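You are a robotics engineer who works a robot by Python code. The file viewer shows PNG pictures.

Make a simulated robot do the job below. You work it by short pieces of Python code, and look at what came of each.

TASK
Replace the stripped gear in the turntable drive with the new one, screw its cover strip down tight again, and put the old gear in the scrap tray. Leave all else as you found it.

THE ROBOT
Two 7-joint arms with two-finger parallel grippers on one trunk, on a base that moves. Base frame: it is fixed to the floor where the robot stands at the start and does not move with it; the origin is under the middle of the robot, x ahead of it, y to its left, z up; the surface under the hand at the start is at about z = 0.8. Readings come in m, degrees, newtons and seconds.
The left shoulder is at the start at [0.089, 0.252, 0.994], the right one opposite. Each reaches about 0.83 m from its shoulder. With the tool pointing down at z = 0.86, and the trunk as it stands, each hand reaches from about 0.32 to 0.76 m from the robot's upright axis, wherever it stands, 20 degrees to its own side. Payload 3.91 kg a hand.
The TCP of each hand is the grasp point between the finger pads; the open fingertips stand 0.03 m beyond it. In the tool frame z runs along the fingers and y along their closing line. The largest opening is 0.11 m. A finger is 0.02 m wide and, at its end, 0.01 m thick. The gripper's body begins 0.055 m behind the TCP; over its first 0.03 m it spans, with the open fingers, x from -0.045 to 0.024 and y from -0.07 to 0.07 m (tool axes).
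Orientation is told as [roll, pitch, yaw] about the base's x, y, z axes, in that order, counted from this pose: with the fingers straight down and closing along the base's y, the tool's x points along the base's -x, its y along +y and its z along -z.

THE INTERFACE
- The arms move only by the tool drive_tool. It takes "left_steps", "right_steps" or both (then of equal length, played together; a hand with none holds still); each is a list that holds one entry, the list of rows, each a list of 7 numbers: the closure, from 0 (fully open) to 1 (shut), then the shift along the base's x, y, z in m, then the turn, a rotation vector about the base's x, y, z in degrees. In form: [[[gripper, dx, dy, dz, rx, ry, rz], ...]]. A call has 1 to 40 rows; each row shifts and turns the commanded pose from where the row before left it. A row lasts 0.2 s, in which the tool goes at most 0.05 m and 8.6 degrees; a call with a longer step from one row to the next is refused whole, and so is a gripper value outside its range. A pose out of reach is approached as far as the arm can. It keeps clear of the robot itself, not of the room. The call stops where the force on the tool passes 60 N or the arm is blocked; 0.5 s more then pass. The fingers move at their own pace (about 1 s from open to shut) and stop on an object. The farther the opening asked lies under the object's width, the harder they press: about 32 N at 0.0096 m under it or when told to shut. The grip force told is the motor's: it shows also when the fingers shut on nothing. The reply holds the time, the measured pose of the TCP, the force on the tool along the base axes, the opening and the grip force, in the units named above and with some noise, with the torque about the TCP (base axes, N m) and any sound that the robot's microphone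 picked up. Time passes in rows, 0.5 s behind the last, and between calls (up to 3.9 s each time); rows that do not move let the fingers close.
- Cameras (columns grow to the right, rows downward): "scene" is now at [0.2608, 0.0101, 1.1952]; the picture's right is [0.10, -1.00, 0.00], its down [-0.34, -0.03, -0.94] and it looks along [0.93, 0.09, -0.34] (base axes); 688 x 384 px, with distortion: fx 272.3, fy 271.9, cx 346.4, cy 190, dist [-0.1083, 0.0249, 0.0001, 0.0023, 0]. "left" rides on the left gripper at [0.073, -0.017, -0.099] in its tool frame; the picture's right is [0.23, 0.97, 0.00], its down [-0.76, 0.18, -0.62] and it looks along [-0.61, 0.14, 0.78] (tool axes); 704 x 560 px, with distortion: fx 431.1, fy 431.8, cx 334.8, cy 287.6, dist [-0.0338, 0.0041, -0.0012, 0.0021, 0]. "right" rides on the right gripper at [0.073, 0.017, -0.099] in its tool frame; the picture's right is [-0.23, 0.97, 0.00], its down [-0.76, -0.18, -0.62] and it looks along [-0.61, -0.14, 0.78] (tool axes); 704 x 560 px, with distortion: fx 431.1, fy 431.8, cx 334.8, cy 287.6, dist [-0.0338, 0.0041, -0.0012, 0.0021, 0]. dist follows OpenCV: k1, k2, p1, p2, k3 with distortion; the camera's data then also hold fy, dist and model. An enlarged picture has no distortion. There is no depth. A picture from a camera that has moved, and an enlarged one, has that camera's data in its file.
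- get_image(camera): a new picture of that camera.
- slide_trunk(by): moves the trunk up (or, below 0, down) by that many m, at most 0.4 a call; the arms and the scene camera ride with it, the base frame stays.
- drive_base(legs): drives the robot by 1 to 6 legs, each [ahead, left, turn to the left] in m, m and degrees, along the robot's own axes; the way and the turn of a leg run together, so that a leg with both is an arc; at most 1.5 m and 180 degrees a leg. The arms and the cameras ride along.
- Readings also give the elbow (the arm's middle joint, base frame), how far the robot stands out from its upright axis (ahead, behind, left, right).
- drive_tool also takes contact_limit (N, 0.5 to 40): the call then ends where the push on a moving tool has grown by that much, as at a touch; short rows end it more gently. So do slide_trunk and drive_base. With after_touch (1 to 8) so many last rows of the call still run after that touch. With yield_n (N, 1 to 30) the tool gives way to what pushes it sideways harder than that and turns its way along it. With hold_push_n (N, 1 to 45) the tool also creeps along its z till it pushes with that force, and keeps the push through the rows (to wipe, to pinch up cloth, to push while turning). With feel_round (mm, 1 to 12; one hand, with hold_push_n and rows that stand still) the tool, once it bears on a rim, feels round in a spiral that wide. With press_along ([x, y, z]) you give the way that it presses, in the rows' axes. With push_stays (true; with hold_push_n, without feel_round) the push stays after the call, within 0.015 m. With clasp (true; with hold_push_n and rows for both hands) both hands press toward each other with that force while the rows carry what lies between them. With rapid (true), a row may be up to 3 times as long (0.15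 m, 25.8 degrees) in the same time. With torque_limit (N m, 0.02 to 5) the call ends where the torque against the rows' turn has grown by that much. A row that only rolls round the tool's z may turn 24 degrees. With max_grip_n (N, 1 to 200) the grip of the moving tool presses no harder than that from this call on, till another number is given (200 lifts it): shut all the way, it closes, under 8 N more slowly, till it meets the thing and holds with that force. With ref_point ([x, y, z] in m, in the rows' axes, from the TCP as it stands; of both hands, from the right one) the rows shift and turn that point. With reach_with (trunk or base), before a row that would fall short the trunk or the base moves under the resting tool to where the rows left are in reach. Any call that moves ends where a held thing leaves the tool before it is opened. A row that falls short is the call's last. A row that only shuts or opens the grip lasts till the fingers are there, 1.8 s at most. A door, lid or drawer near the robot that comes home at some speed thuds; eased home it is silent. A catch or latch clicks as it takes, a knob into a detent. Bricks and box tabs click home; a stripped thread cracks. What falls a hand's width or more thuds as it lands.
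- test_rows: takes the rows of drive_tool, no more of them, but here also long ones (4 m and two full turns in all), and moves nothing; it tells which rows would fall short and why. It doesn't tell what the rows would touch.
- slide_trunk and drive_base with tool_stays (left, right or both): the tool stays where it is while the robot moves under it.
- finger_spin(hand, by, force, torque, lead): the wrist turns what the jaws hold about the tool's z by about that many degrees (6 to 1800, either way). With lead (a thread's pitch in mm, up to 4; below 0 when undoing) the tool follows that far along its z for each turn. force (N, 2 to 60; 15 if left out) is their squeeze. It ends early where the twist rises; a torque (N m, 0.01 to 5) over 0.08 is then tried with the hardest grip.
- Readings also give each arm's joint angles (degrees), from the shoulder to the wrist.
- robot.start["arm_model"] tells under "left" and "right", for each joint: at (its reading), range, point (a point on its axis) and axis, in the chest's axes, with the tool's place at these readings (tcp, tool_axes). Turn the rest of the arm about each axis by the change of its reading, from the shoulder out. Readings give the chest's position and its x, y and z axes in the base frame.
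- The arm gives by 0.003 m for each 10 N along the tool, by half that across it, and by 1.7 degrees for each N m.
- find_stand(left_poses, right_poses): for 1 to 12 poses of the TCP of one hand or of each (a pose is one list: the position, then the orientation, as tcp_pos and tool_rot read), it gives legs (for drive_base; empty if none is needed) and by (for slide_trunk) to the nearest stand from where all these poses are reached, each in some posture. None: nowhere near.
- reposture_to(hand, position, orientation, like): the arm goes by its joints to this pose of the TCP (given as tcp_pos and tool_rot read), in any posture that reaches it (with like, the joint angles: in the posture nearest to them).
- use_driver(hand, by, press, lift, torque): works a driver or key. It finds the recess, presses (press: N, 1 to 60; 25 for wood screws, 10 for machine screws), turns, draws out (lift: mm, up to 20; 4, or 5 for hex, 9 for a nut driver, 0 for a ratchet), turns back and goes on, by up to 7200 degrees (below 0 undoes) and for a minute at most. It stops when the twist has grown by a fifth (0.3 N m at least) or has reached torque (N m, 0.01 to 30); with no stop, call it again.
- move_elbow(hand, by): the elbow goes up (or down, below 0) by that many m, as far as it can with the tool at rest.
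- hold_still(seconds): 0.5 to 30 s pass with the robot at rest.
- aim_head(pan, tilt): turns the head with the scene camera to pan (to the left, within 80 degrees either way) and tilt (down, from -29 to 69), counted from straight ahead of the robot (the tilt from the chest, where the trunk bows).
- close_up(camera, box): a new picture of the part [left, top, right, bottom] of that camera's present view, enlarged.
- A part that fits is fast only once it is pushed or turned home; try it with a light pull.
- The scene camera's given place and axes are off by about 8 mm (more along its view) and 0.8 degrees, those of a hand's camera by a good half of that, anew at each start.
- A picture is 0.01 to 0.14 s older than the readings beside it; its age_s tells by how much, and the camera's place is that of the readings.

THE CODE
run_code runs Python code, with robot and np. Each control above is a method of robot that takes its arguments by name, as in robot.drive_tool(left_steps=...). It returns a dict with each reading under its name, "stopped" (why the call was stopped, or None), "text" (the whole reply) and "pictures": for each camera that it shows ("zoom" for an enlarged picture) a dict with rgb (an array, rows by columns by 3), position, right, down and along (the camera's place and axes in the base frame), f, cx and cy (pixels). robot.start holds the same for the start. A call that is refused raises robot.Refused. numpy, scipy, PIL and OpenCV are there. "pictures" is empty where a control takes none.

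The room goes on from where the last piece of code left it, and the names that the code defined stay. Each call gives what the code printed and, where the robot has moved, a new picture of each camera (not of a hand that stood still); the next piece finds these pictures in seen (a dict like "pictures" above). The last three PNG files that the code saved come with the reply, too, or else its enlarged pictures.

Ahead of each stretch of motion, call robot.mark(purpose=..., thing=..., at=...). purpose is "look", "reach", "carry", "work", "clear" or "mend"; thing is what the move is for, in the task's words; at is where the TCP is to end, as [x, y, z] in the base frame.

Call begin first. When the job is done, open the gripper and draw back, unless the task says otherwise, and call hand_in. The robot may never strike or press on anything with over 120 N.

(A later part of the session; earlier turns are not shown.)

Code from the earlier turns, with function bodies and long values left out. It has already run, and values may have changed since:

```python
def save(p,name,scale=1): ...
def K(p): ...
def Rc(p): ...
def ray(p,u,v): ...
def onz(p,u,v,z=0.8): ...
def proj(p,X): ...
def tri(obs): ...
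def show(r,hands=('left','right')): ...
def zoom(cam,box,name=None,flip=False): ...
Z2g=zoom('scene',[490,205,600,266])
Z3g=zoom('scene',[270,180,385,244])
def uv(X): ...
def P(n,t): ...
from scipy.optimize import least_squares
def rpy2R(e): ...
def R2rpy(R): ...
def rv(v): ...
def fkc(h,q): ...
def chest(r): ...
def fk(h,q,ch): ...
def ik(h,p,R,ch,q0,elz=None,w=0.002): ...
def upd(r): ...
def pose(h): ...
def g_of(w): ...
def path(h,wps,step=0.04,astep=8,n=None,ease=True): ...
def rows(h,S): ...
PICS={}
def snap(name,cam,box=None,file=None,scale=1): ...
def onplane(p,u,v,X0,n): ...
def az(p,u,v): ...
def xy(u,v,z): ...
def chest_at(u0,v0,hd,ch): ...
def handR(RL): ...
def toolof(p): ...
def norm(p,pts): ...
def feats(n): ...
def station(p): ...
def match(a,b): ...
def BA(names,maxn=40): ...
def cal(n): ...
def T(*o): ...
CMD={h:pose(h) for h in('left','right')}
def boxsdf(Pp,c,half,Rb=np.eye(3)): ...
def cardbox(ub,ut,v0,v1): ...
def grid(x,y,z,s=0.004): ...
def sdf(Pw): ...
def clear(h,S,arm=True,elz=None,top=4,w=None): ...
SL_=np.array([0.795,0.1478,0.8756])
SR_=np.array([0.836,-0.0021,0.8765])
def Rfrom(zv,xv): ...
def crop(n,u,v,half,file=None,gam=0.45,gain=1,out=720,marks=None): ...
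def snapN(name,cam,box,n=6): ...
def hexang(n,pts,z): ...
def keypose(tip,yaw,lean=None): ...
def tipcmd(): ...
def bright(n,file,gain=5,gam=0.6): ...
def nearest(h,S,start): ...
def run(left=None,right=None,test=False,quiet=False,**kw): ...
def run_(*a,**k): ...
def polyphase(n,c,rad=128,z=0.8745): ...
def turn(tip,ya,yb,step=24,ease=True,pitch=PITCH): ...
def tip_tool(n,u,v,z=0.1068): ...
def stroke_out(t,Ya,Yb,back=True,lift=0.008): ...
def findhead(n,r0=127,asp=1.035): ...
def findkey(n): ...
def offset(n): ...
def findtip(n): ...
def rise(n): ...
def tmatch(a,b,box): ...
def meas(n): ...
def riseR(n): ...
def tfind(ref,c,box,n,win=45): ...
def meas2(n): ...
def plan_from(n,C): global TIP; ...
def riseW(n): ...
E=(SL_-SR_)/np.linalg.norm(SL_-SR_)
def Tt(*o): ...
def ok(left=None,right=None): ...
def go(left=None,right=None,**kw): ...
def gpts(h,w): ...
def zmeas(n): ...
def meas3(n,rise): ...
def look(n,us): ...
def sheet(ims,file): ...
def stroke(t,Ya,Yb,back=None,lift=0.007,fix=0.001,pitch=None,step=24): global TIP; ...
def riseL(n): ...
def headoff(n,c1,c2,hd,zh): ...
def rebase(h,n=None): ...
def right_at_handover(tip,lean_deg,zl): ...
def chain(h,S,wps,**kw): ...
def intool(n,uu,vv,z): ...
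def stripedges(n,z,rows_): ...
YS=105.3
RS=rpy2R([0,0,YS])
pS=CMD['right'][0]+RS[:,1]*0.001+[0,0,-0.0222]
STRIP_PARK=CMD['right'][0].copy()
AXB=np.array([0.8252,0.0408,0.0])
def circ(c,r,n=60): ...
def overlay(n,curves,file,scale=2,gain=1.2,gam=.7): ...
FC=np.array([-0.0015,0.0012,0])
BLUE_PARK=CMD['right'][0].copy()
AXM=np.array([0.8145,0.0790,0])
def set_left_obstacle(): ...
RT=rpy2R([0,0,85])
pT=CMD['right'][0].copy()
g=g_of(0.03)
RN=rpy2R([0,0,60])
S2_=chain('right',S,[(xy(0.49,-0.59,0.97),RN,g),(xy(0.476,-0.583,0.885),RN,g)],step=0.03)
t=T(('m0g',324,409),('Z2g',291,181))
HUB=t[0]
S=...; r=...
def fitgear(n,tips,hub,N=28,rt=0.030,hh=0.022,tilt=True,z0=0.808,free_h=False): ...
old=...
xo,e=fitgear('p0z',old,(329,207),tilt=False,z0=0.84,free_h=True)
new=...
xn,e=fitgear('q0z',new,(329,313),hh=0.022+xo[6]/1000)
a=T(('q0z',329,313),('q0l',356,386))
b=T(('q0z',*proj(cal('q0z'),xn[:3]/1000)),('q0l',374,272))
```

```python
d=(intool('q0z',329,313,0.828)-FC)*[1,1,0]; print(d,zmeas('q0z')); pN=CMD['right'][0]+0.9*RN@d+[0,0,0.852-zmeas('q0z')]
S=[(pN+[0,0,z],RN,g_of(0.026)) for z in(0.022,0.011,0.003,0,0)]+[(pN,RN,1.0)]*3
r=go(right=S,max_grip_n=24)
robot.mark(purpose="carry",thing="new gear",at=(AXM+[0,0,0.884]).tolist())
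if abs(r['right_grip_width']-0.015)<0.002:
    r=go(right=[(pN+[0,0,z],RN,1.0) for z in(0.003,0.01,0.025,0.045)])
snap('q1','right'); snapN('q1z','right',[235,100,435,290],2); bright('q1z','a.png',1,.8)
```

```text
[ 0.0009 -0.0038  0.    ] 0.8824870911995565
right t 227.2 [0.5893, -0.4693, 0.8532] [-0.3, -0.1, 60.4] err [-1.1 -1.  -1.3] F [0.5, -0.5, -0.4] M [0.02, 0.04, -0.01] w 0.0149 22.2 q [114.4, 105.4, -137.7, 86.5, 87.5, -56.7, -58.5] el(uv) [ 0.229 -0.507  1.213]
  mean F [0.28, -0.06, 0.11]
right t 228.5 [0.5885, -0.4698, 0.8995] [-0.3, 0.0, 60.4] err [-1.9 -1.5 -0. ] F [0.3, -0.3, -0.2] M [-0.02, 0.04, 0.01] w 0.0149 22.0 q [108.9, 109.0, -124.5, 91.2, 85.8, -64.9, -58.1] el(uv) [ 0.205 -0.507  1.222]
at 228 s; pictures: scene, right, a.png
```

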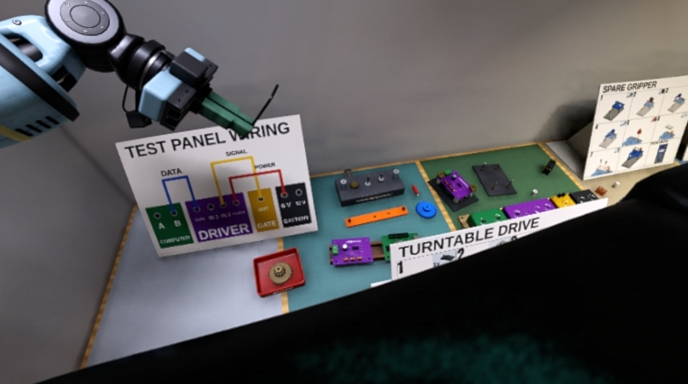

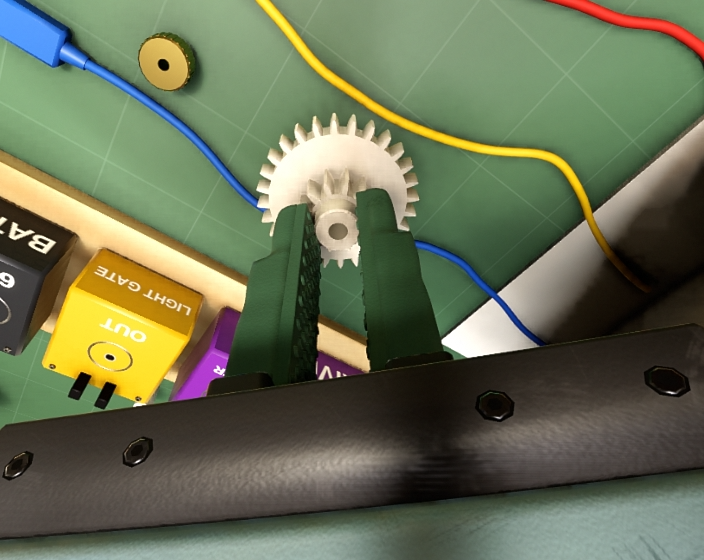

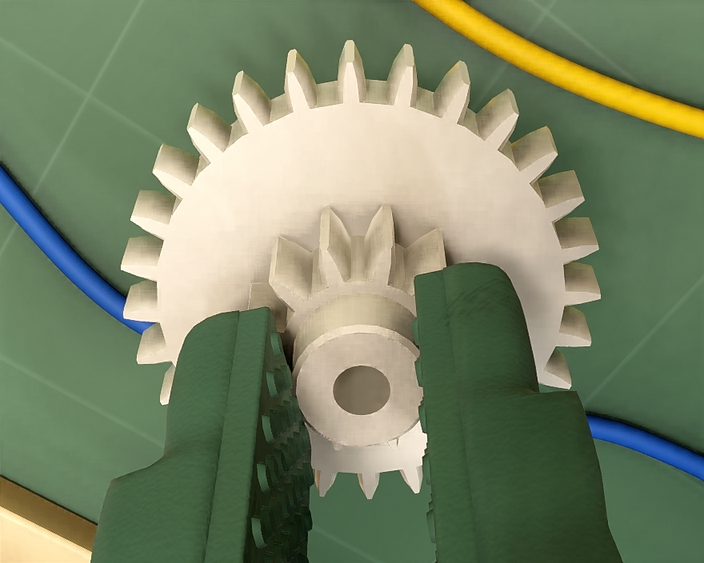

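```python
newh=[(349,64),(407,68),(462,86),(512,116),(552,155),(582,201),(597,249),(600,297),(590,344),(570,387),(291,74),(237,96),(190,130),(154,172),(131,219),(122,268),(124,317),(138,362),(162,403),(322,496),(369,498),(417,493)]
xh,e=fitgear('q1z',newh,(361.5,390),hh=0.0194,z0=0.855); tp,R=toolof(PICS['q1z']); print(xh,e,fitgear('q1z',newh,(361.5,390),hh=0.0194,z0=0.855,free_h=True))
GC=R.T@(xh[:3]/1000-tp); GA=R.T@(rv([xh[4],xh[5],0])@[0,0,-1]); gyaw=R2rpy(R)[2]; print('centre',GC,'axis',GA,gyaw)
def phase(n,tips,z,N):
    X=np.array([onz(cal(n),*t,z) for t in tips]); c=least_squares(lambda c:np.linalg.norm(X[:,:2]-c[:2],axis=1)-c[2],np.r_[X[:,:2].mean(0),0.02]).x
    a=np.arctan2(X[:,1]-c[1],X[:,0]-c[0]); m=np.exp(1j*N*a).mean(); return np.degrees(np.angle(m))/N,abs(m),c
mp=phase('p0z',[(371,309),(420,311),(462,334),(481,371),(476,409),(449,443),(405,459),(361,458),(321,436),(299,403),(300,365),(326,329)],0.840,12); print(mp)
LINE=np.degrees(np.arctan2(*(mp[2][:2]-xo[:2]/1000)[::-1])); print(LINE)
def wrap(a,P): return (a+P/2)%P-P/2
def meshphase(pin_phase,line):  # line: azimuth from the 28-tooth wheel to the 12-tooth pinion
    dp=wrap(pin_phase-(line+180),30); return wrap(line-dp*12/28+180/28,360/28)
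want=meshphase(mp[0],LINE); print('want',want,'old was',xo[3])
YN=105+wrap(want-(xh[3]+105.45-gyaw),360/28); print(YN)
RG=rpy2R([0,0,YN])
S=path('right',[(xy(0.49,-0.59,0.97),RN,1),(xy(0.60,-0.55,1.0),rpy2R([0,0,68]),1),(xy(0.68,-0.40,1.0),rpy2R([0,0,82]),1),(xy(0.79,-0.16,0.955),RG,1),(AXM+[0.001,0.0005,0.935],RG,1)],step=0.04)+[(AXM+[0.001,0.0005,0.926],RG,1)]
cl=clear('right',S,elz=1.22,w=0.015); print(len(S),cl); assert cl[0][0][1][0]>0.015
r=go(right=S)
snap('q2','right'); snapN('q2z','right',[215,20,455,340],2); bright('q2z','a.png',1,.8); snapN('q2s','scene',[348,162,402,192],3); bright('q2s','b.png',1.3,.7)
```

```text
[ 588.233  -466.8317  854.8283   -1.1127   -0.5794    0.4366    0.    ] 0.816360631304422 (array([ 588.3945, -466.6763,  854.316 ,   -1.096 ,   -0.0499,   -0.0922,
          0.6198]), np.float64(0.6384015764082415))
centre [-0.0025  0.001   0.0458] axis [0.0136 0.0037 0.9999] 60.52346187450399
(np.float64(-14.717822160232396), np.float64(0.9907904959936848), array([0.8038, 0.1194, 0.014 ]))
105.63724057426154
want -3.496303968098184 old was -3.8143213476624407
109.11838118122732
19 ([(('rail', 'wall'), (0.0259, 17)), (('wrist', 'wall'), (0.0483, 18)), (('rail', 'TT'), (0.0512, 3)), (('cyl', 'wall'), (0.0633, 18))], [95.0, 26.0, -109.0, 61.0, 97.0, -70.0, -56.0])
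right t 232.8 [0.8157, 0.0804, 0.9255] [-0.2, -0.3, 109.4] err [ 0.2  0.9 -0.5] F [0.4, 0.8, -0.6] M [0.03, -0.01, -0.03] w 0.0145 21.9 q [95.2, 26.9, -107.6, 62.9, 95.5, -70.2, -55.4] el(uv) [ 0.574 -0.269  1.217]
at 233 s; pictures: scene, right, a.png, b.png
```

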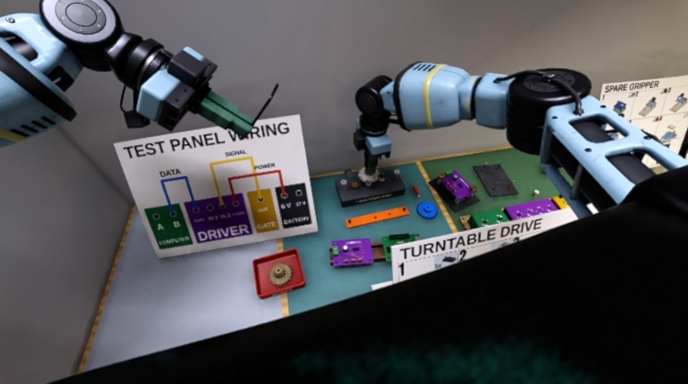

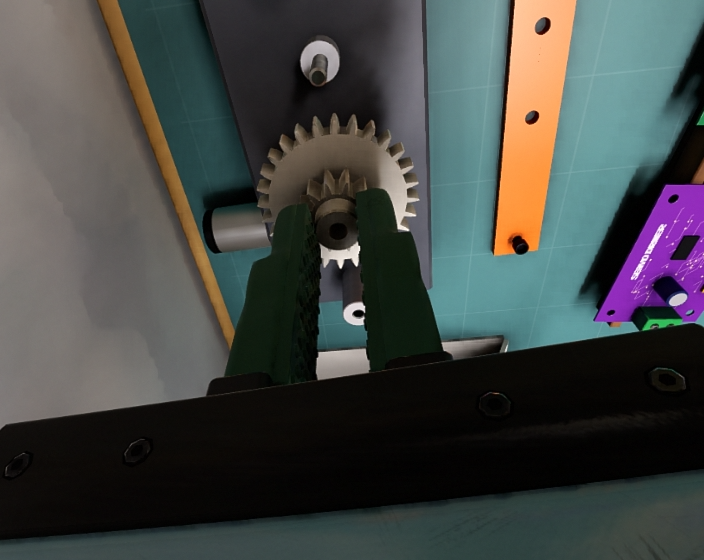

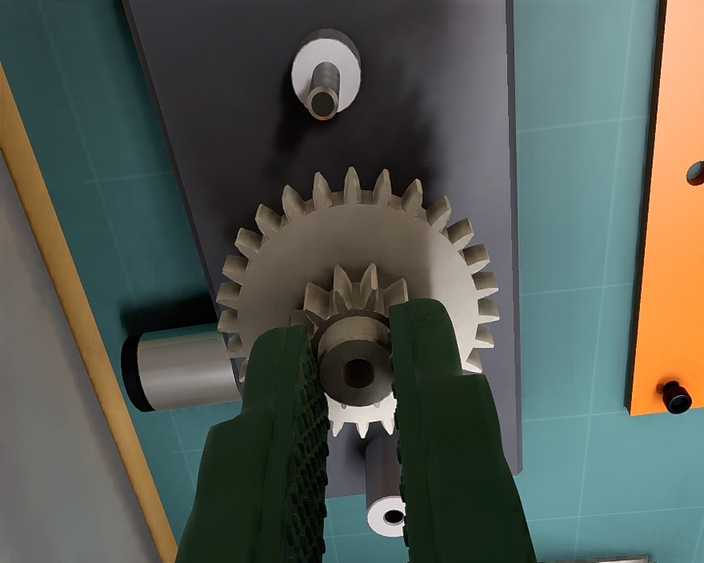

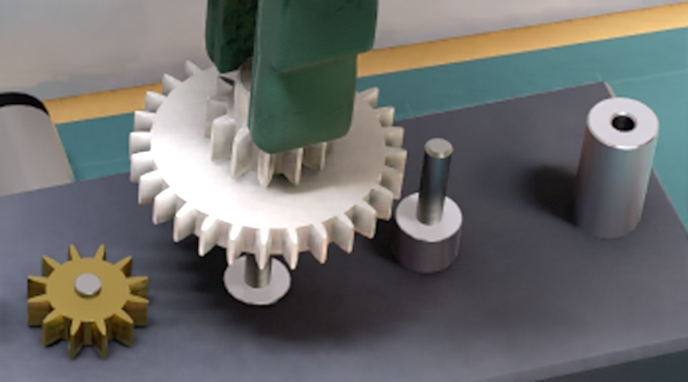

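```python
a_,m_,l_=onz(cal('p0'),304,89,.866),onz(cal('p0z'),329,231,.866),onz(cal('p0'),367,333,.863); print(np.linalg.norm(m_-a_),np.linalg.norm((l_-a_)[:2]),a_,l_)
def axles(n,bl,po,L=0.1115):
    f=lambda dz: np.linalg.norm((onz(cal(n),*po,.863+dz)-onz(cal(n),*bl,.866+dz))[:2])-L
    dz=-f(0)/((f(0.001)-f(0))/0.001); a,l=onz(cal(n),*bl,.866+dz),onz(cal(n),*po,.863+dz); return a,a+(l-a)*0.04/L*[1,1,0],dz
a,m,dz=axles('q2z',(322.5,104),(394,516)); tp,R=toolof(PICS['q2z']); bot=tp+R@(GC+[0,0,0.008]); print(a,m,dz,bot,m-bot)
print('bore now',tip_tool('q2z',357.5,373,0.026),'before',tip_tool('q1z',361.5,390,0.026))
gs=T(('q2s',269,150),('q2z',*proj(cal('q2z'),tp+R@GC))); bs=T(('q2s',438,148),('q2z',322.5,104)); print(gs,bs,bs[0]+E*0.04-gs[0])
```

```text
0.040671733070079284 0.11210030600238685 [0.8256 0.0408 0.866 ] [0.7952 0.1487 0.863 ]
[0.824  0.0424 0.8654] [0.8131 0.0809 0.8654] -0.0005642558939816871 [0.8126 0.0818 0.8705] [ 0.0006 -0.0008 -0.005 ]
bore now [-0.0025  0.0009  0.026 ] before [-0.0026  0.001   0.026 ]
(array([0.8125, 0.0795, 0.8816]), [0.0006, 0.0006]) (array([0.8238, 0.041 , 0.8706]), [0.0003, 0.0003]) [ 0.0008  0.0001 -0.011 ]
at 233 s; pictures: none, as the robot has not moved
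```

```python
pG=CMD['right'][0]+[0.0006,-0.0005,0]
zs=[0.0015,0.003,0.0045,0.006,0.0075,0.010,0.014,0.018,0.022,0.026,0.029,0.031,0.033,0.035,0.037,0.0385,0.04,0.0415,0.043,0.0445]
r=go(right=[(pG-[0,0,z],RG,1.0) for z in zs],contact_limit=5); print(pG[2]-CMD['right'][0][2])
snapN('q3z','right',[220,90,460,380],2); bright('q3z','a.png',1,.8); snapN('q3s','scene',[348,162,402,192],3); bright('q3s','b.png',1.3,.7)
```

```text
right t 236.9 [0.8158, 0.0787, 0.8876] [-0.2, -0.3, 109.5] err [-0.3 -0.3 -0.1] F [-0.1, 0.1, 0.4] M [0.01, 0.01, 0.0] w 0.0148 21.8 q [90.9, 25.1, -107.1, 58.6, 94.1, -67.6, -57.1] el(uv) [ 0.575 -0.26   1.192]
  >> stopped in row 18 (right hand): the force on the tool changed by as much as was asked; the commanded pose now lies on the row's line, as far along as the tool got
0.038349999999999995
at 237 s; pictures: scene, right, a.png, b.png
```

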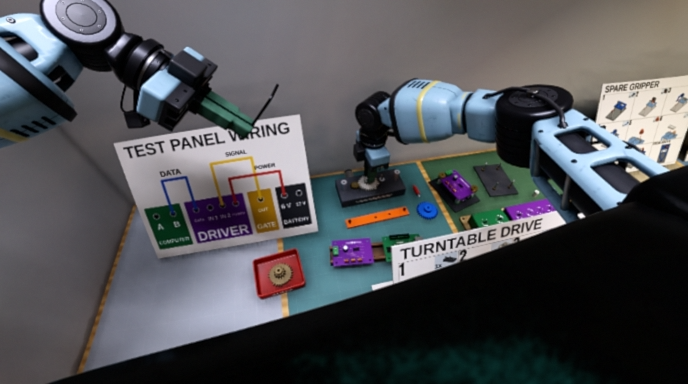

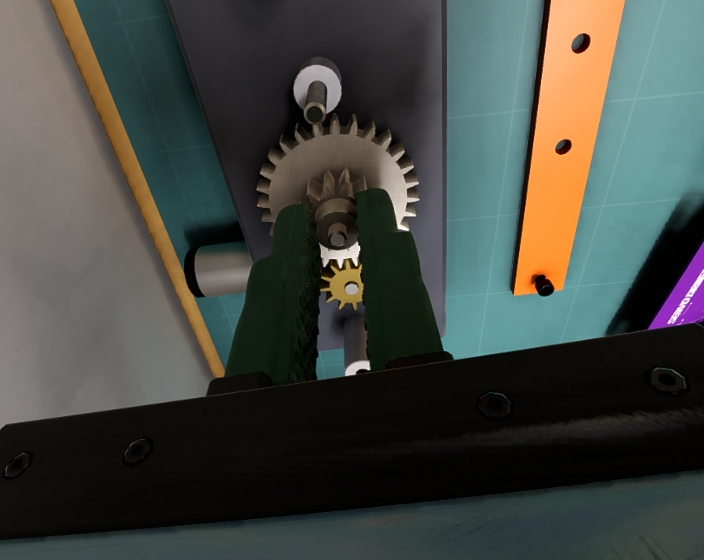

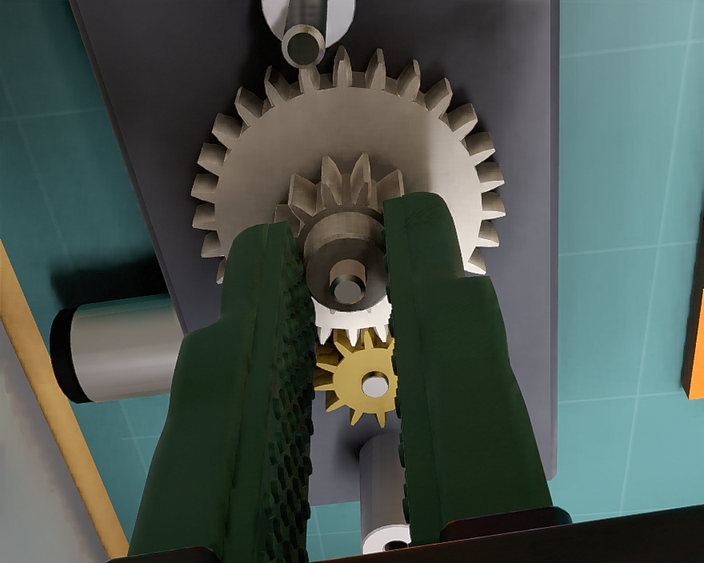

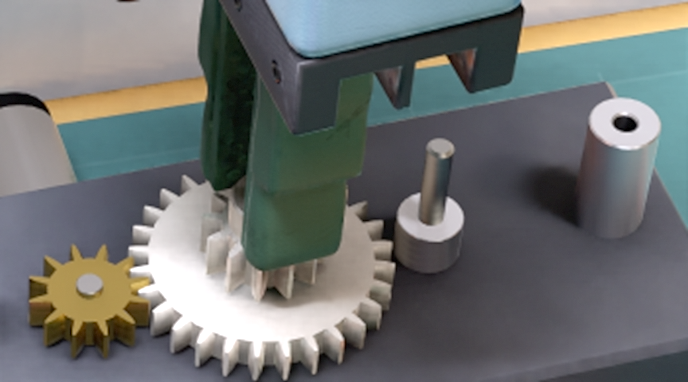

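```python
pG=CMD['right'][0].copy(); g=g_of(0.03)
robot.mark(purpose="reach",thing="blue gear",at=BLUE_PARK.tolist())
S=[(pG,RG,g_of(0.026))]+[(pG+[0,0,z],RG,g) for z in(0.006,0.022)]
S=chain('right',S,[(np.r_[(BLUE_PARK*0.15+pG*0.85)[:2],0.918],RS,g),(np.r_[(BLUE_PARK*0.6+pG*0.4)[:2],0.912],RS,g),(np.r_[(BLUE_PARK*0.93+pG*0.07)[:2],0.885],RS,g_of(0.032)),(BLUE_PARK+[0,0,0.02],RS,g_of(0.032))],step=0.028)
r=go(right=S)
snap('s0','right'); snapN('s0z','right',[235,100,435,290],2); bright('s0z','a.png',1.3,.7); snapN('s0s','scene',[348,167,396,194],3); bright('s0s','b.png',1,1)
```

```text
right t 240.0 [0.7471, -0.0864, 0.8582] [-0.1, -0.2, 105.7] err [-0.3 -0.7 -0.3] F [0.5, 0.8, 0.3] M [0.0, 0.0, 0.01] w 0.0328 0.2 q [90.1, 53.6, -111.5, 88.1, 84.5, -60.3, -50.3] el(uv) [ 0.5   -0.407  1.202]
at 240 s; pictures: scene, right, a.png, b.png
```

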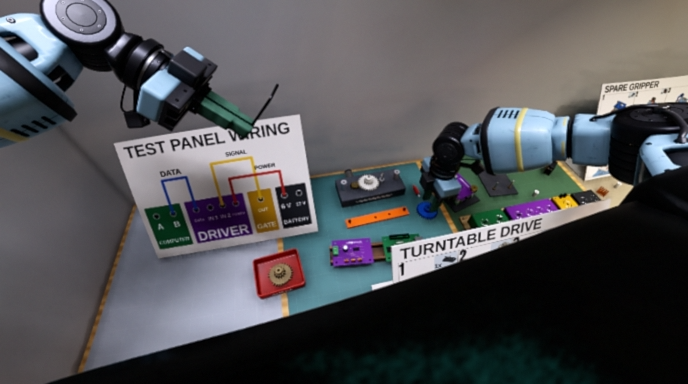

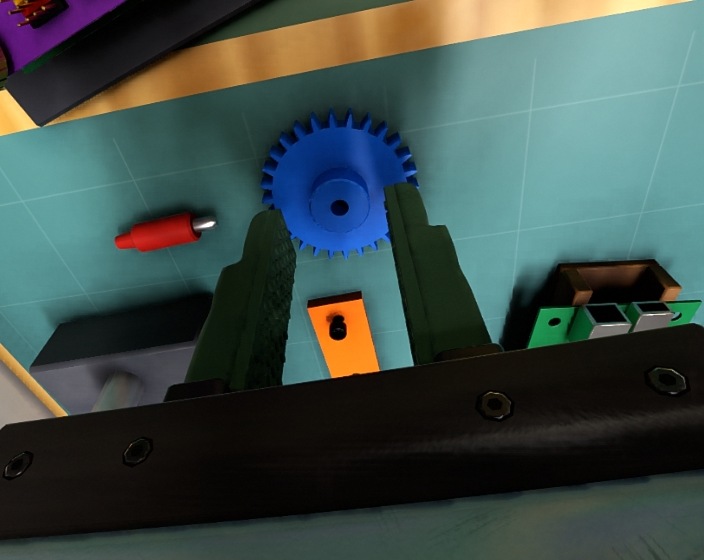

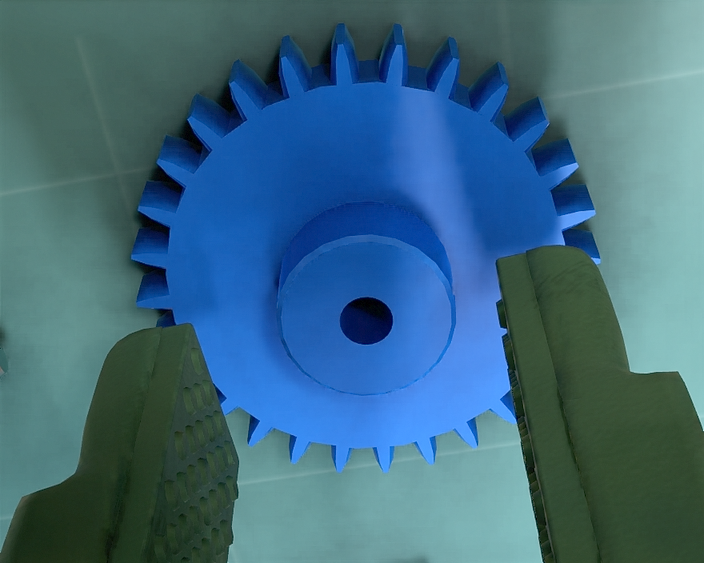

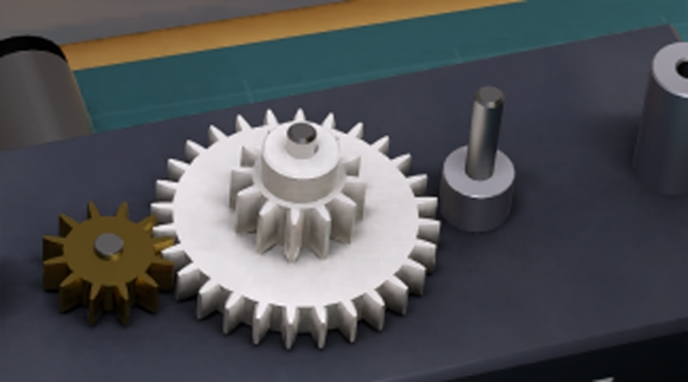

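```python
pp=phase('q0z',[(298,183),(353,181),(404,207),(433,252),(434,303),(407,348),(362,376),(311,379),(262,357),(230,314),(225,263),(249,212)],0.820,12); print(pp)
dyaw=R2rpy(toolof(PICS['q3z'])[1])[2]-gyaw; pinph=wrap(pp[0]+dyaw,30); print('pinion',pinph,'wheel',wrap(xh[3]+dyaw,360/28))
print('scene wheel',phase('s0s',[(153,183),(166,160),(185,140),(211,123),(239,114),(270,109),(300,108),(330,114),(358,122),(385,137),(407,154),(425,175),(435,199),(151,207),(152,232)],0.841,28))
print('hand pinion',np.degrees([np.arctan2(*(onz(cal('q3z'),*t,0.852)-onz(cal('q3z'),348,290,0.866))[1::-1]) for t in[(326,188),(366,186),(289,207)]])%30)
d=(intool('s0z',366.5,321,0.816)-FC)*[1,1,0]; print(d)
bp=phase('s0z',[(340,43),(398,43),(453,57),(503,84),(546,121),(578,164),(595,212),(599,261),(284,56),(232,83),(189,119),(158,161),(138,208),(131,257),(137,304),(250,444),(294,462),(339,471),(385,472),(431,463),(476,446)],0.808,28); print(bp)
pB2=CMD['right'][0]+0.8*RS@d+[0,0,0.8387-zmeas('s0z')]
S=[(pB2+[0,0,z],RS,g_of(0.031)) for z in(0.013,0.005,0.001,0)]+[(pB2,RS,1.0)]*3
r=go(right=S,max_grip_n=24); assert abs(r['right_grip_width']-0.021)<0.002
wantB=meshphase(pinph,LINE); YB=YS+wrap(wantB-bp[0],360/28); RB=rpy2R([0,0,YB]); print(wantB,YB)
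robot.mark(purpose="carry",thing="blue gear",at=(AXB+[0,0,0.884]).tolist())
tB=np.r_[pG[:2]-E[:2]*0.0402,0.912]
S=[(pB2+[0,0,z],RS,1) for z in(0.004,0.018)]
S=chain('right',S,[(np.r_[(pB2*0.93+tB*0.07)[:2],0.89],RB,1),(np.r_[(pB2*0.6+tB*0.4)[:2],0.922],RB,1),(tB+[0,0,0.006],RB,1)],step=0.025)+[(tB,RB,1)]
r=go(right=S)
snap('s1','right'); snapN('s1z','right',[215,20,455,340],2); bright('s1z','a.png',1.2,.7); snapN('s1s','scene',[358,162,412,192],3); bright('s1s','b.png',1.2,.8)
```

```text
(np.float64(5.485069612391676), np.float64(0.9791484928241901), array([ 0.5889, -0.4684,  0.0138]))
pinion -5.612952185603106 wheel -3.6392450728162995
scene wheel (np.float64(-3.8572592017440495), np.float64(0.8667277449061787), array([0.8177, 0.0786, 0.0299]))
hand pinion [24.2226 22.4492 27.6876]
[-0.0015  0.0004  0.    ]
(np.float64(-3.887534965310149), np.float64(0.9922674902814949), array([ 0.7451, -0.0861,  0.0298]))
right t 242.1 [0.7444, -0.0854, 0.8386] [-0.1, -0.2, 105.7] err [-2.4 -0.7 -0.2] F [0.1, -0.3, -0.1] M [0.01, 0.01, 0.0] w 0.0211 22.3 q [88.5, 52.0, -113.3, 85.9, 84.6, -57.4, -50.5] el(uv) [ 0.503 -0.397  1.196]
  mean F [0.05, 0.03, 0.47]
5.458751757060684 101.78914386522797
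right t 244.8 [0.8279, 0.0395, 0.9126] [-0.4, -0.2, 102.4] err [ 1.2 -0.7  0.6] F [-0.1, -0.4, -0.5] M [0.04, 0.03, 0.01] w 0.0211 22.1 q [92.5, 30.7, -105.4, 61.6, 93.6, -69.9, -53.0] el(uv) [ 0.567 -0.291  1.206]
at 245 s; pictures: scene, right, a.png, b.png
```

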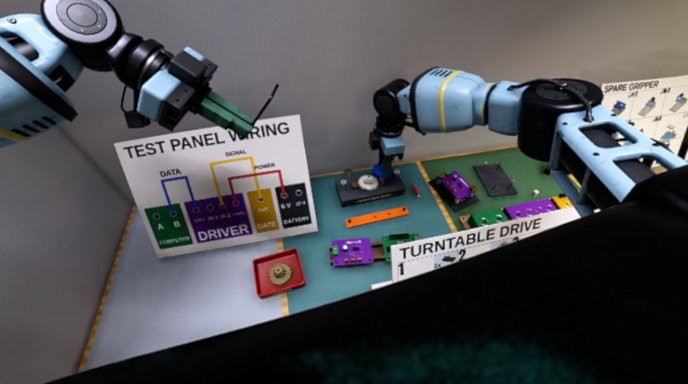

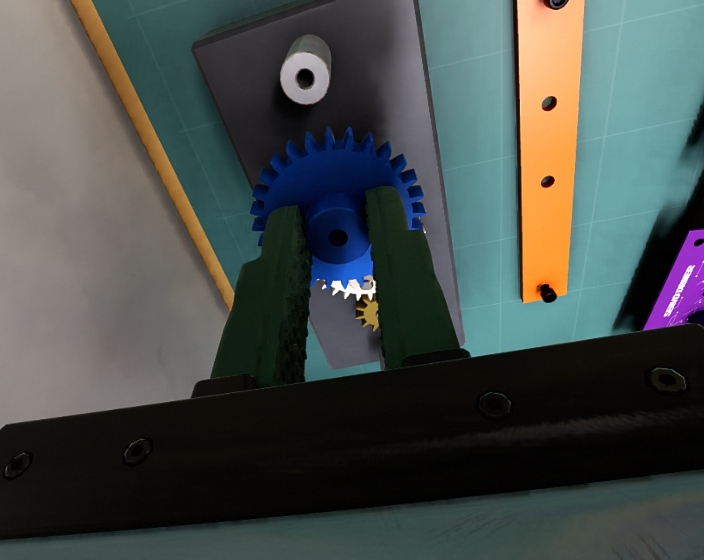

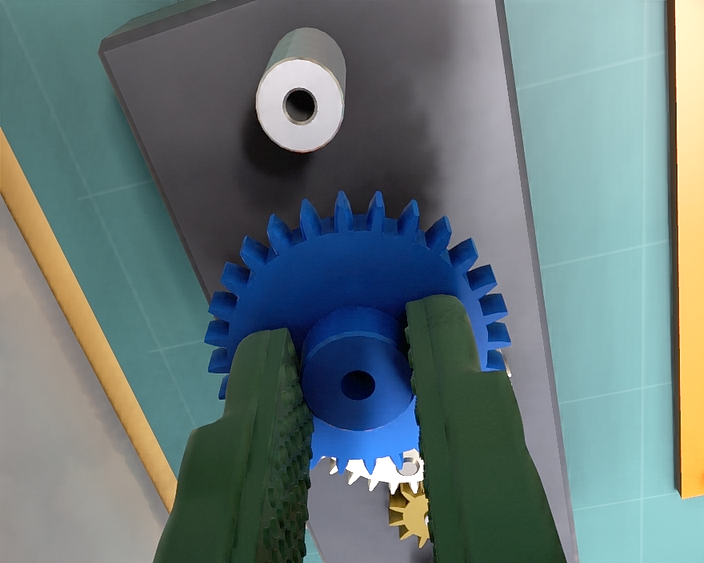

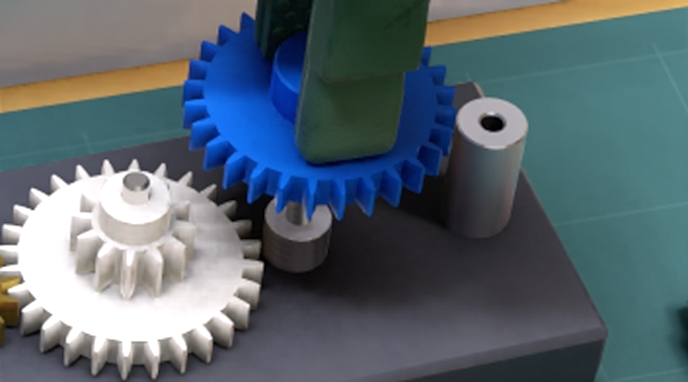

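```python
po,mi,bl=onz(cal('o0'),298,65,.863),onz(cal('o0z'),374,368.5,.866),onz(cal('o0z'),331.5,205.5,.866); fr=np.linalg.norm((bl-po)[:2])/np.linalg.norm((mi-po)[:2]); print(np.linalg.norm((mi-po)[:2]),fr,(po+(mi-po)*fr-bl))
po,mi=onz(cal('s1z'),300.5,105.5,.863),onz(cal('s1z'),408,468,.866); ax=po+(mi-po)*fr; tp,R=toolof(PICS['s1z'])
xb,e=fitgear('s1z',[(340,207),(379,207),(416,216),(450,233),(478,257),(498,285),(509,316),(510,349),(302,215),(268,232),(239,254),(218,281),(207,312),(204,343),(209,372),(341,471),(371,471),(401,467),(314,466)],(358,385),hh=0.008,z0=0.882,tilt=False,free_h=True); print(xb,e,'want',wantB)
bore=tp+R@tip_tool('s1z',358,385,0.0225); print(np.linalg.norm((mi-po)[:2]),ax-bore,ax-xb[:3]/1000)
d=((ax-bore)+(ax-xb[:3]/1000))/2*[1,1,0]; assert np.linalg.norm(d)<0.003
pB3=CMD['right'][0]+d
zs=[0.001,0.003,0.005,0.0065,0.008,0.0095,0.012,0.015,0.018,0.020,0.022,0.024,0.026,0.0275,0.029,0.0305,0.032,0.0335]
r=go(right=[(pB3-[0,0,z],RB,1.0) for z in zs],contact_limit=5); print(pB3[2]-CMD['right'][0][2])
snapN('s2z','right',[220,90,460,380],2); bright('s2z','a.png',1.2,.7); snapN('s2s','scene',[358,162,412,192],3); bright('s2s','b.png',1.2,.8)
```

```text
0.08624208306021204 0.5229047964615304 [-0.0002 -0.0001 -0.0014]
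[825.8913  40.8421 882.5048   5.766    0.       0.       1.7285] 1.0300318257070935 want 5.458751757060684
0.08567489211925514 [-0.0015  0.0008 -0.0262] [-0.0016  0.0017 -0.0179]
right t 247.2 [0.8263, 0.0405, 0.899] [-0.5, -0.1, 102.5] err [ 1.2 -1.  -0.1] F [1.8, 0.1, -0.2] M [0.02, -0.07, -0.02] w 0.0211 21.6 q [91.8, 30.1, -107.2, 61.0, 94.1, -67.7, -52.9] el(uv) [ 0.567 -0.286  1.199]
  >> stopped in row 10 (right hand): the force on the tool changed by as much as was asked; the commanded pose now lies on the row's line, as far along as the tool got
0.012900000000000023
at 247 s; pictures: scene, right, a.png, b.png
```

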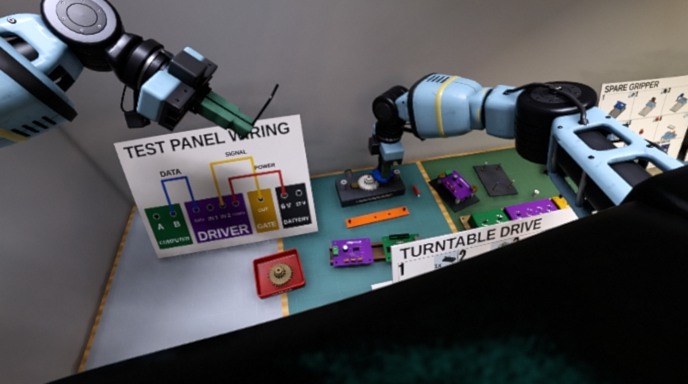

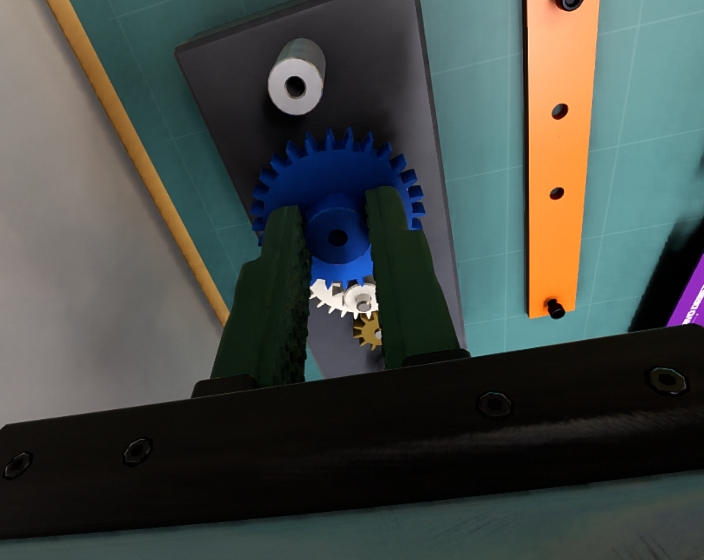

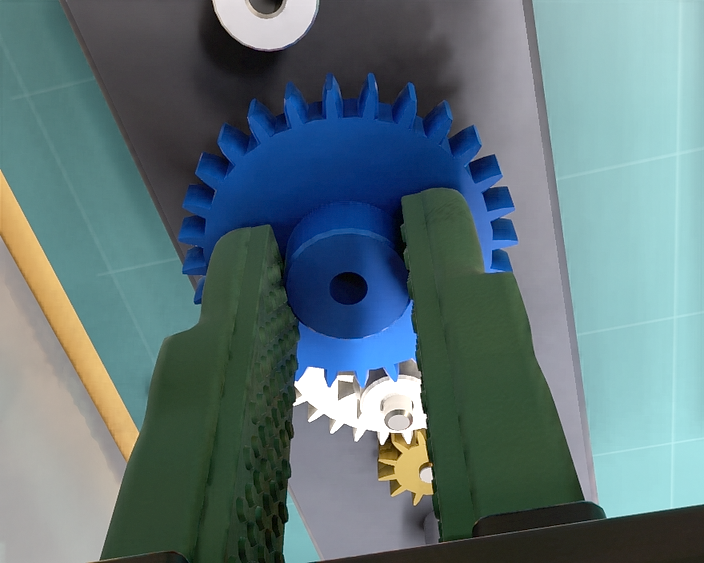

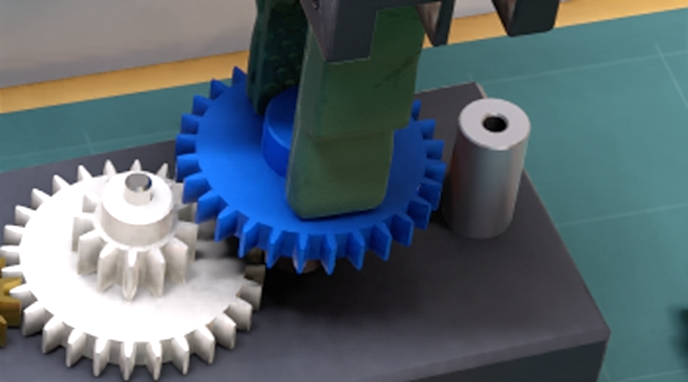

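```python
pB4=CMD['right'][0]+[0.0006,0,0]
zs=[0.0005,0.002,0.004,0.006,0.0075,0.009,0.011,0.013,0.0145,0.016,0.0175,0.019,0.020]
r=go(right=[(pB4-[0,0,z],RB,1.0) for z in zs],contact_limit=6); print(pB4[2]-CMD['right'][0][2])
snapN('s3z','right',[220,90,460,380],2); bright('s3z','a.png',1.2,.7); snapN('s3s','scene',[358,162,412,192],3); bright('s3s','b.png',1.2,.8)
```

```text
right t 250.2 [0.826, 0.04, 0.8842] [-0.3, -0.2, 102.5] err [ 0.3 -1.5  0. ] F [-0.1, -0.4, -0.5] M [-0.04, -0.02, -0.02] w 0.0211 21.5 q [90.0, 29.1, -106.7, 58.8, 93.8, -66.9, -53.9] el(uv) [ 0.569 -0.28   1.188]
  >> stopped in row 12 (right hand): the force on the tool changed by as much as was asked; the commanded pose now lies on the row's line, as far along as the tool got
0.014950000000000019
at 250 s; pictures: scene, right, a.png, b.png
```

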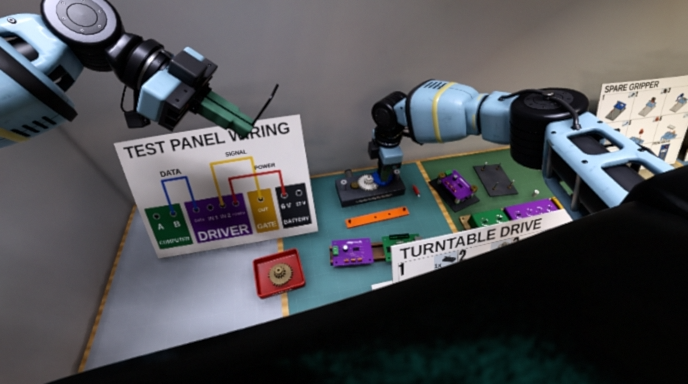

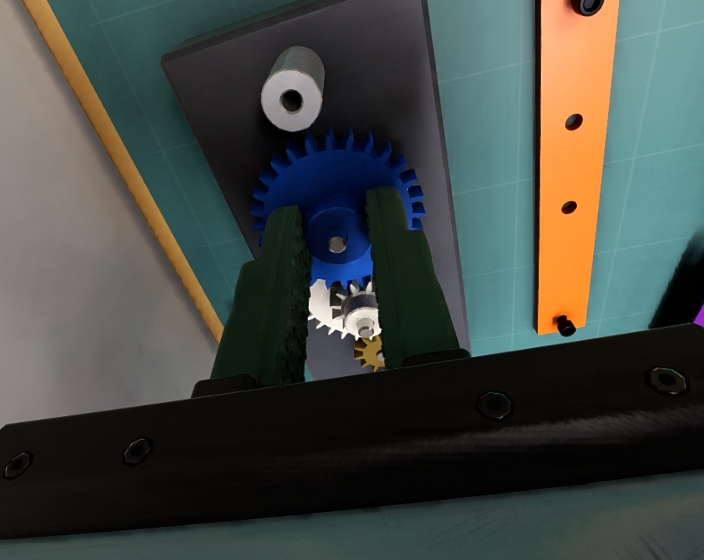

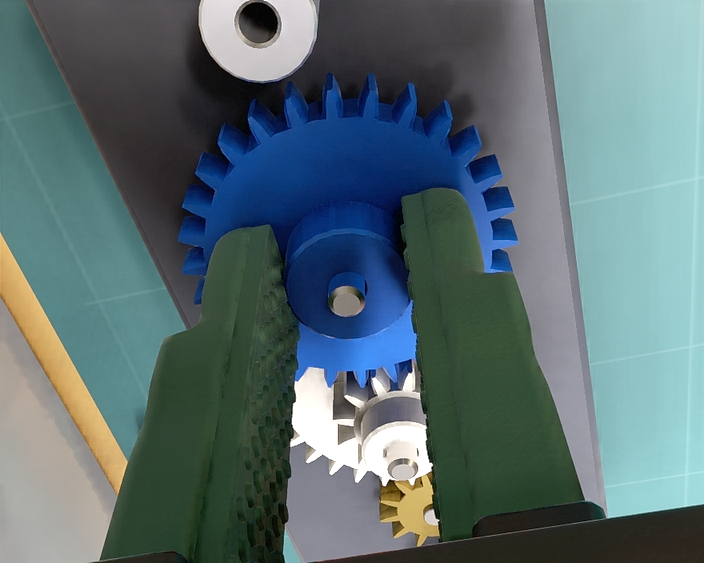

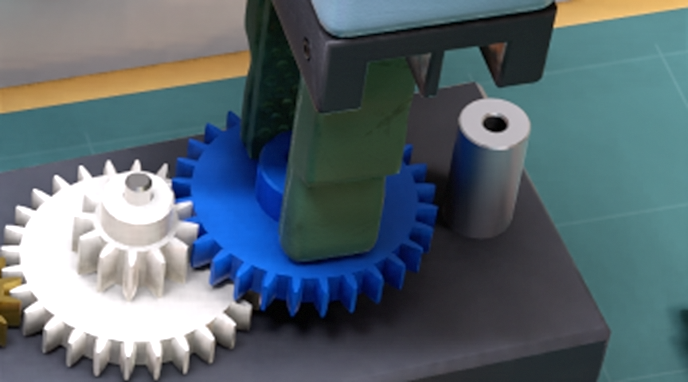

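```python
c0=CMD['right'][0].copy(); g=g_of(0.036)
robot.mark(purpose="reach",thing="cover strip",at=STRIP_PARK.tolist())
S=[(c0,RB,g_of(0.031))]+[(c0+[0,0,z],RB,g) for z in(0.006,0.022)]
S=chain('right',S,[(np.r_[(STRIP_PARK*0.3+c0*0.7)[:2],0.915],RS,g),(np.r_[(STRIP_PARK*0.9+c0*0.1)[:2],0.90],RS,g),(STRIP_PARK+[0,0,0.04],RS,g),(STRIP_PARK+[0,0,0.018],RS,g)],step=0.025)
r=go(right=S)
snap('t0','right'); snapN('t0z','right',[200,0,480,400],1); bright('t0z','a.png',1.2,.7)
```

```text
right t 252.7 [0.7229, 0.056, 0.8489] [-0.1, -0.2, 105.6] err [0.1 0.7 0.5] F [1.1, -0.2, -0.1] M [-0.02, -0.03, 0.01] w 0.036 0.1 q [88.3, 35.3, -110.4, 84.6, 82.4, -62.3, -34.4] el(uv) [ 0.551 -0.315  1.186]
at 253 s; pictures: scene, right, a.png
```

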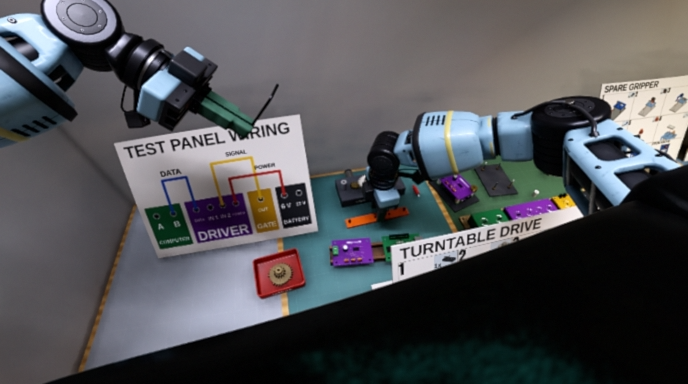

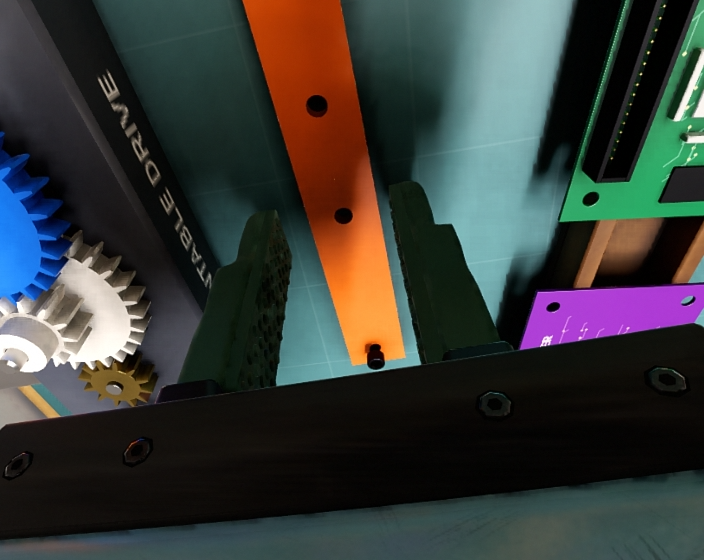

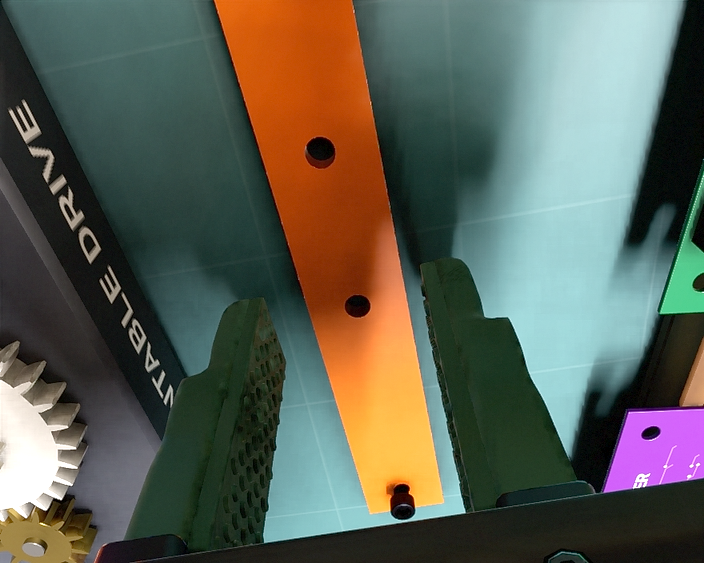

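```python
h1,h2=intool('t0z',320,152,0.806),intool('t0z',357.5,306,0.806); print(h1,h2,intool('n2z',313,190.5,0.869),intool('n2z',355,353,0.869))
pk=CMD['right'][0]+RS[:,1]*0.7*((h1[1]+h2[1])/2-0.0012); pk[2]=STRIP_PARK[2]+0.0002
S=[(pk+[0,0,z],RS,g_of(0.035)) for z in(0.011,0.005,0.0015,0,0)]+[(pk,RS,1.0)]*3
r=go(right=S,max_grip_n=22); assert abs(r['right_grip_width']-0.0254)<0.002
robot.mark(purpose="carry",thing="cover strip",at=pS.tolist())
S=[(pk+[0,0,z],RS,1) for z in(0.002,0.006,0.014)]
S=chain('right',S,[(pk+[0,0,0.06],RS,1),(np.r_[(pk*0.75+pS*0.25)[:2],0.912],RS,1),(np.r_[(pk*0.1+pS*0.9)[:2],0.912],RS,1)],step=0.018)+[(pS+[0.0005,0,0.015],RS,1),(pS+[0.0005,0,0.011],RS,1)]
r=go(right=S)
snap('t1','right'); snapN('t1s','scene',[330,150,415,200],2); bright('t1s','b.png',1.3,.7); snapN('t1z','right',[200,0,480,400],2); bright('t1z','a.png',1.2,.7)
```

```text
[0.0338 0.0023 0.0425] [-0.0065  0.0023  0.0427] [0.0319 0.001  0.0236] [-0.0086  0.0009  0.0237]
right t 254.7 [0.7205, 0.0561, 0.8305] [-0.1, -0.2, 105.6] err [-1.6  1.1 -0.1] F [-0.6, 0.8, 0.6] M [0.01, 0.03, 0.01] w 0.0255 19.2 q [87.4, 34.3, -112.3, 82.8, 82.4, -59.8, -34.7] el(uv) [ 0.554 -0.31   1.177]
  mean F [0.07, -0.1, 0.09]
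right t 257.6 [0.8161, 0.0715, 0.9028] [0.0, -0.2, 105.6] err [-1.2 -1.1  0. ] F [0.2, 0.6, -0.7] M [0.02, -0.04, -0.01] w 0.0255 19.4 q [91.2, 26.8, -104.9, 60.5, 92.7, -69.8, -53.1] el(uv) [ 0.575 -0.267  1.198]
at 258 s; pictures: scene, right, b.png, a.png
```

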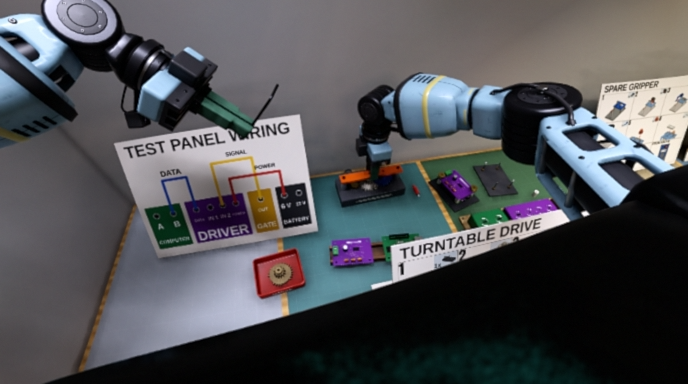

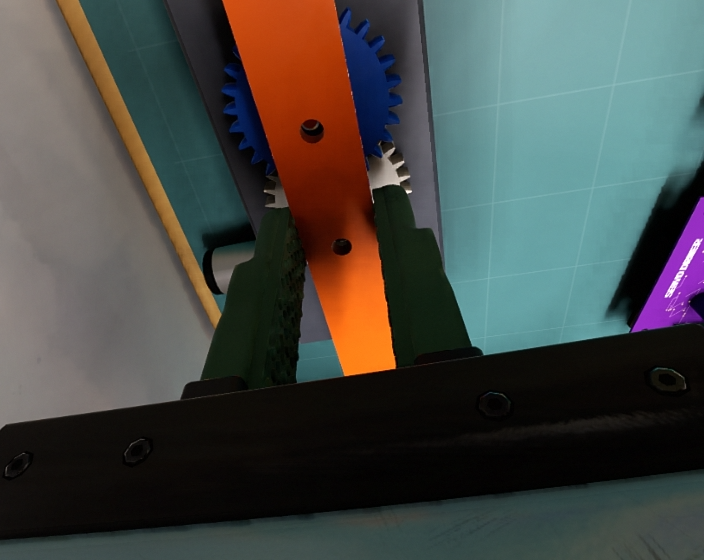

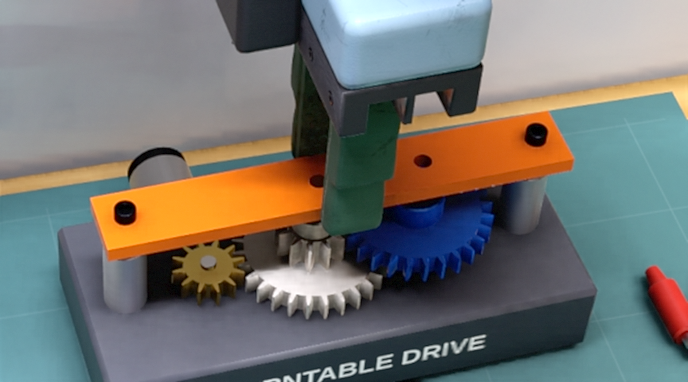

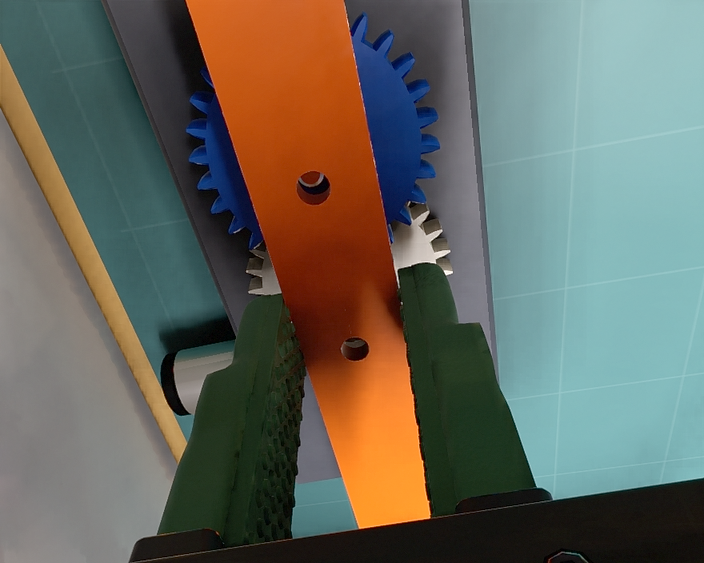

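```python
snapN('t1h','right',[292,108,332,148],3); bright('t1h','a.png',2.5,.6)
def stripoff(n):
    p=cal(n); out=[]
    for S_,box,ref in[(SL_,(84,203,104,222),(52,218,76,262)),(SR_,(552,160,580,180),(575,270,612,325))]:
        d=tmatch('n2s',n,box)-tmatch('n2s',n,ref); J=np.array([proj(p,S_+a*0.001)-proj(p,S_) for a in np.eye(3)]).T; out.append((d,J))
    return out
so=stripoff('t1s')
for h in(9.5,10.5,11.5): print(h,[np.linalg.solve(J[:,:2],d-J[:,2]*h) for d,J in so])
print([d for d,J in so],zmeas('t1z'),zmeas('n2z'))
```

```text
9.5 [array([-1.4755, -0.2172]), array([-2.2055, -0.1425])]
10.5 [array([-2.386 , -0.2494]), array([-3.1926,  0.1001])]
11.5 [array([-3.2964, -0.2816]), array([-4.1797,  0.3426])]
[array([  0.2624, -14.8183]), array([  4.6596, -13.7947])] 0.9034219497525849 0.8928836369117683
at 258 s; pictures: a.png
```

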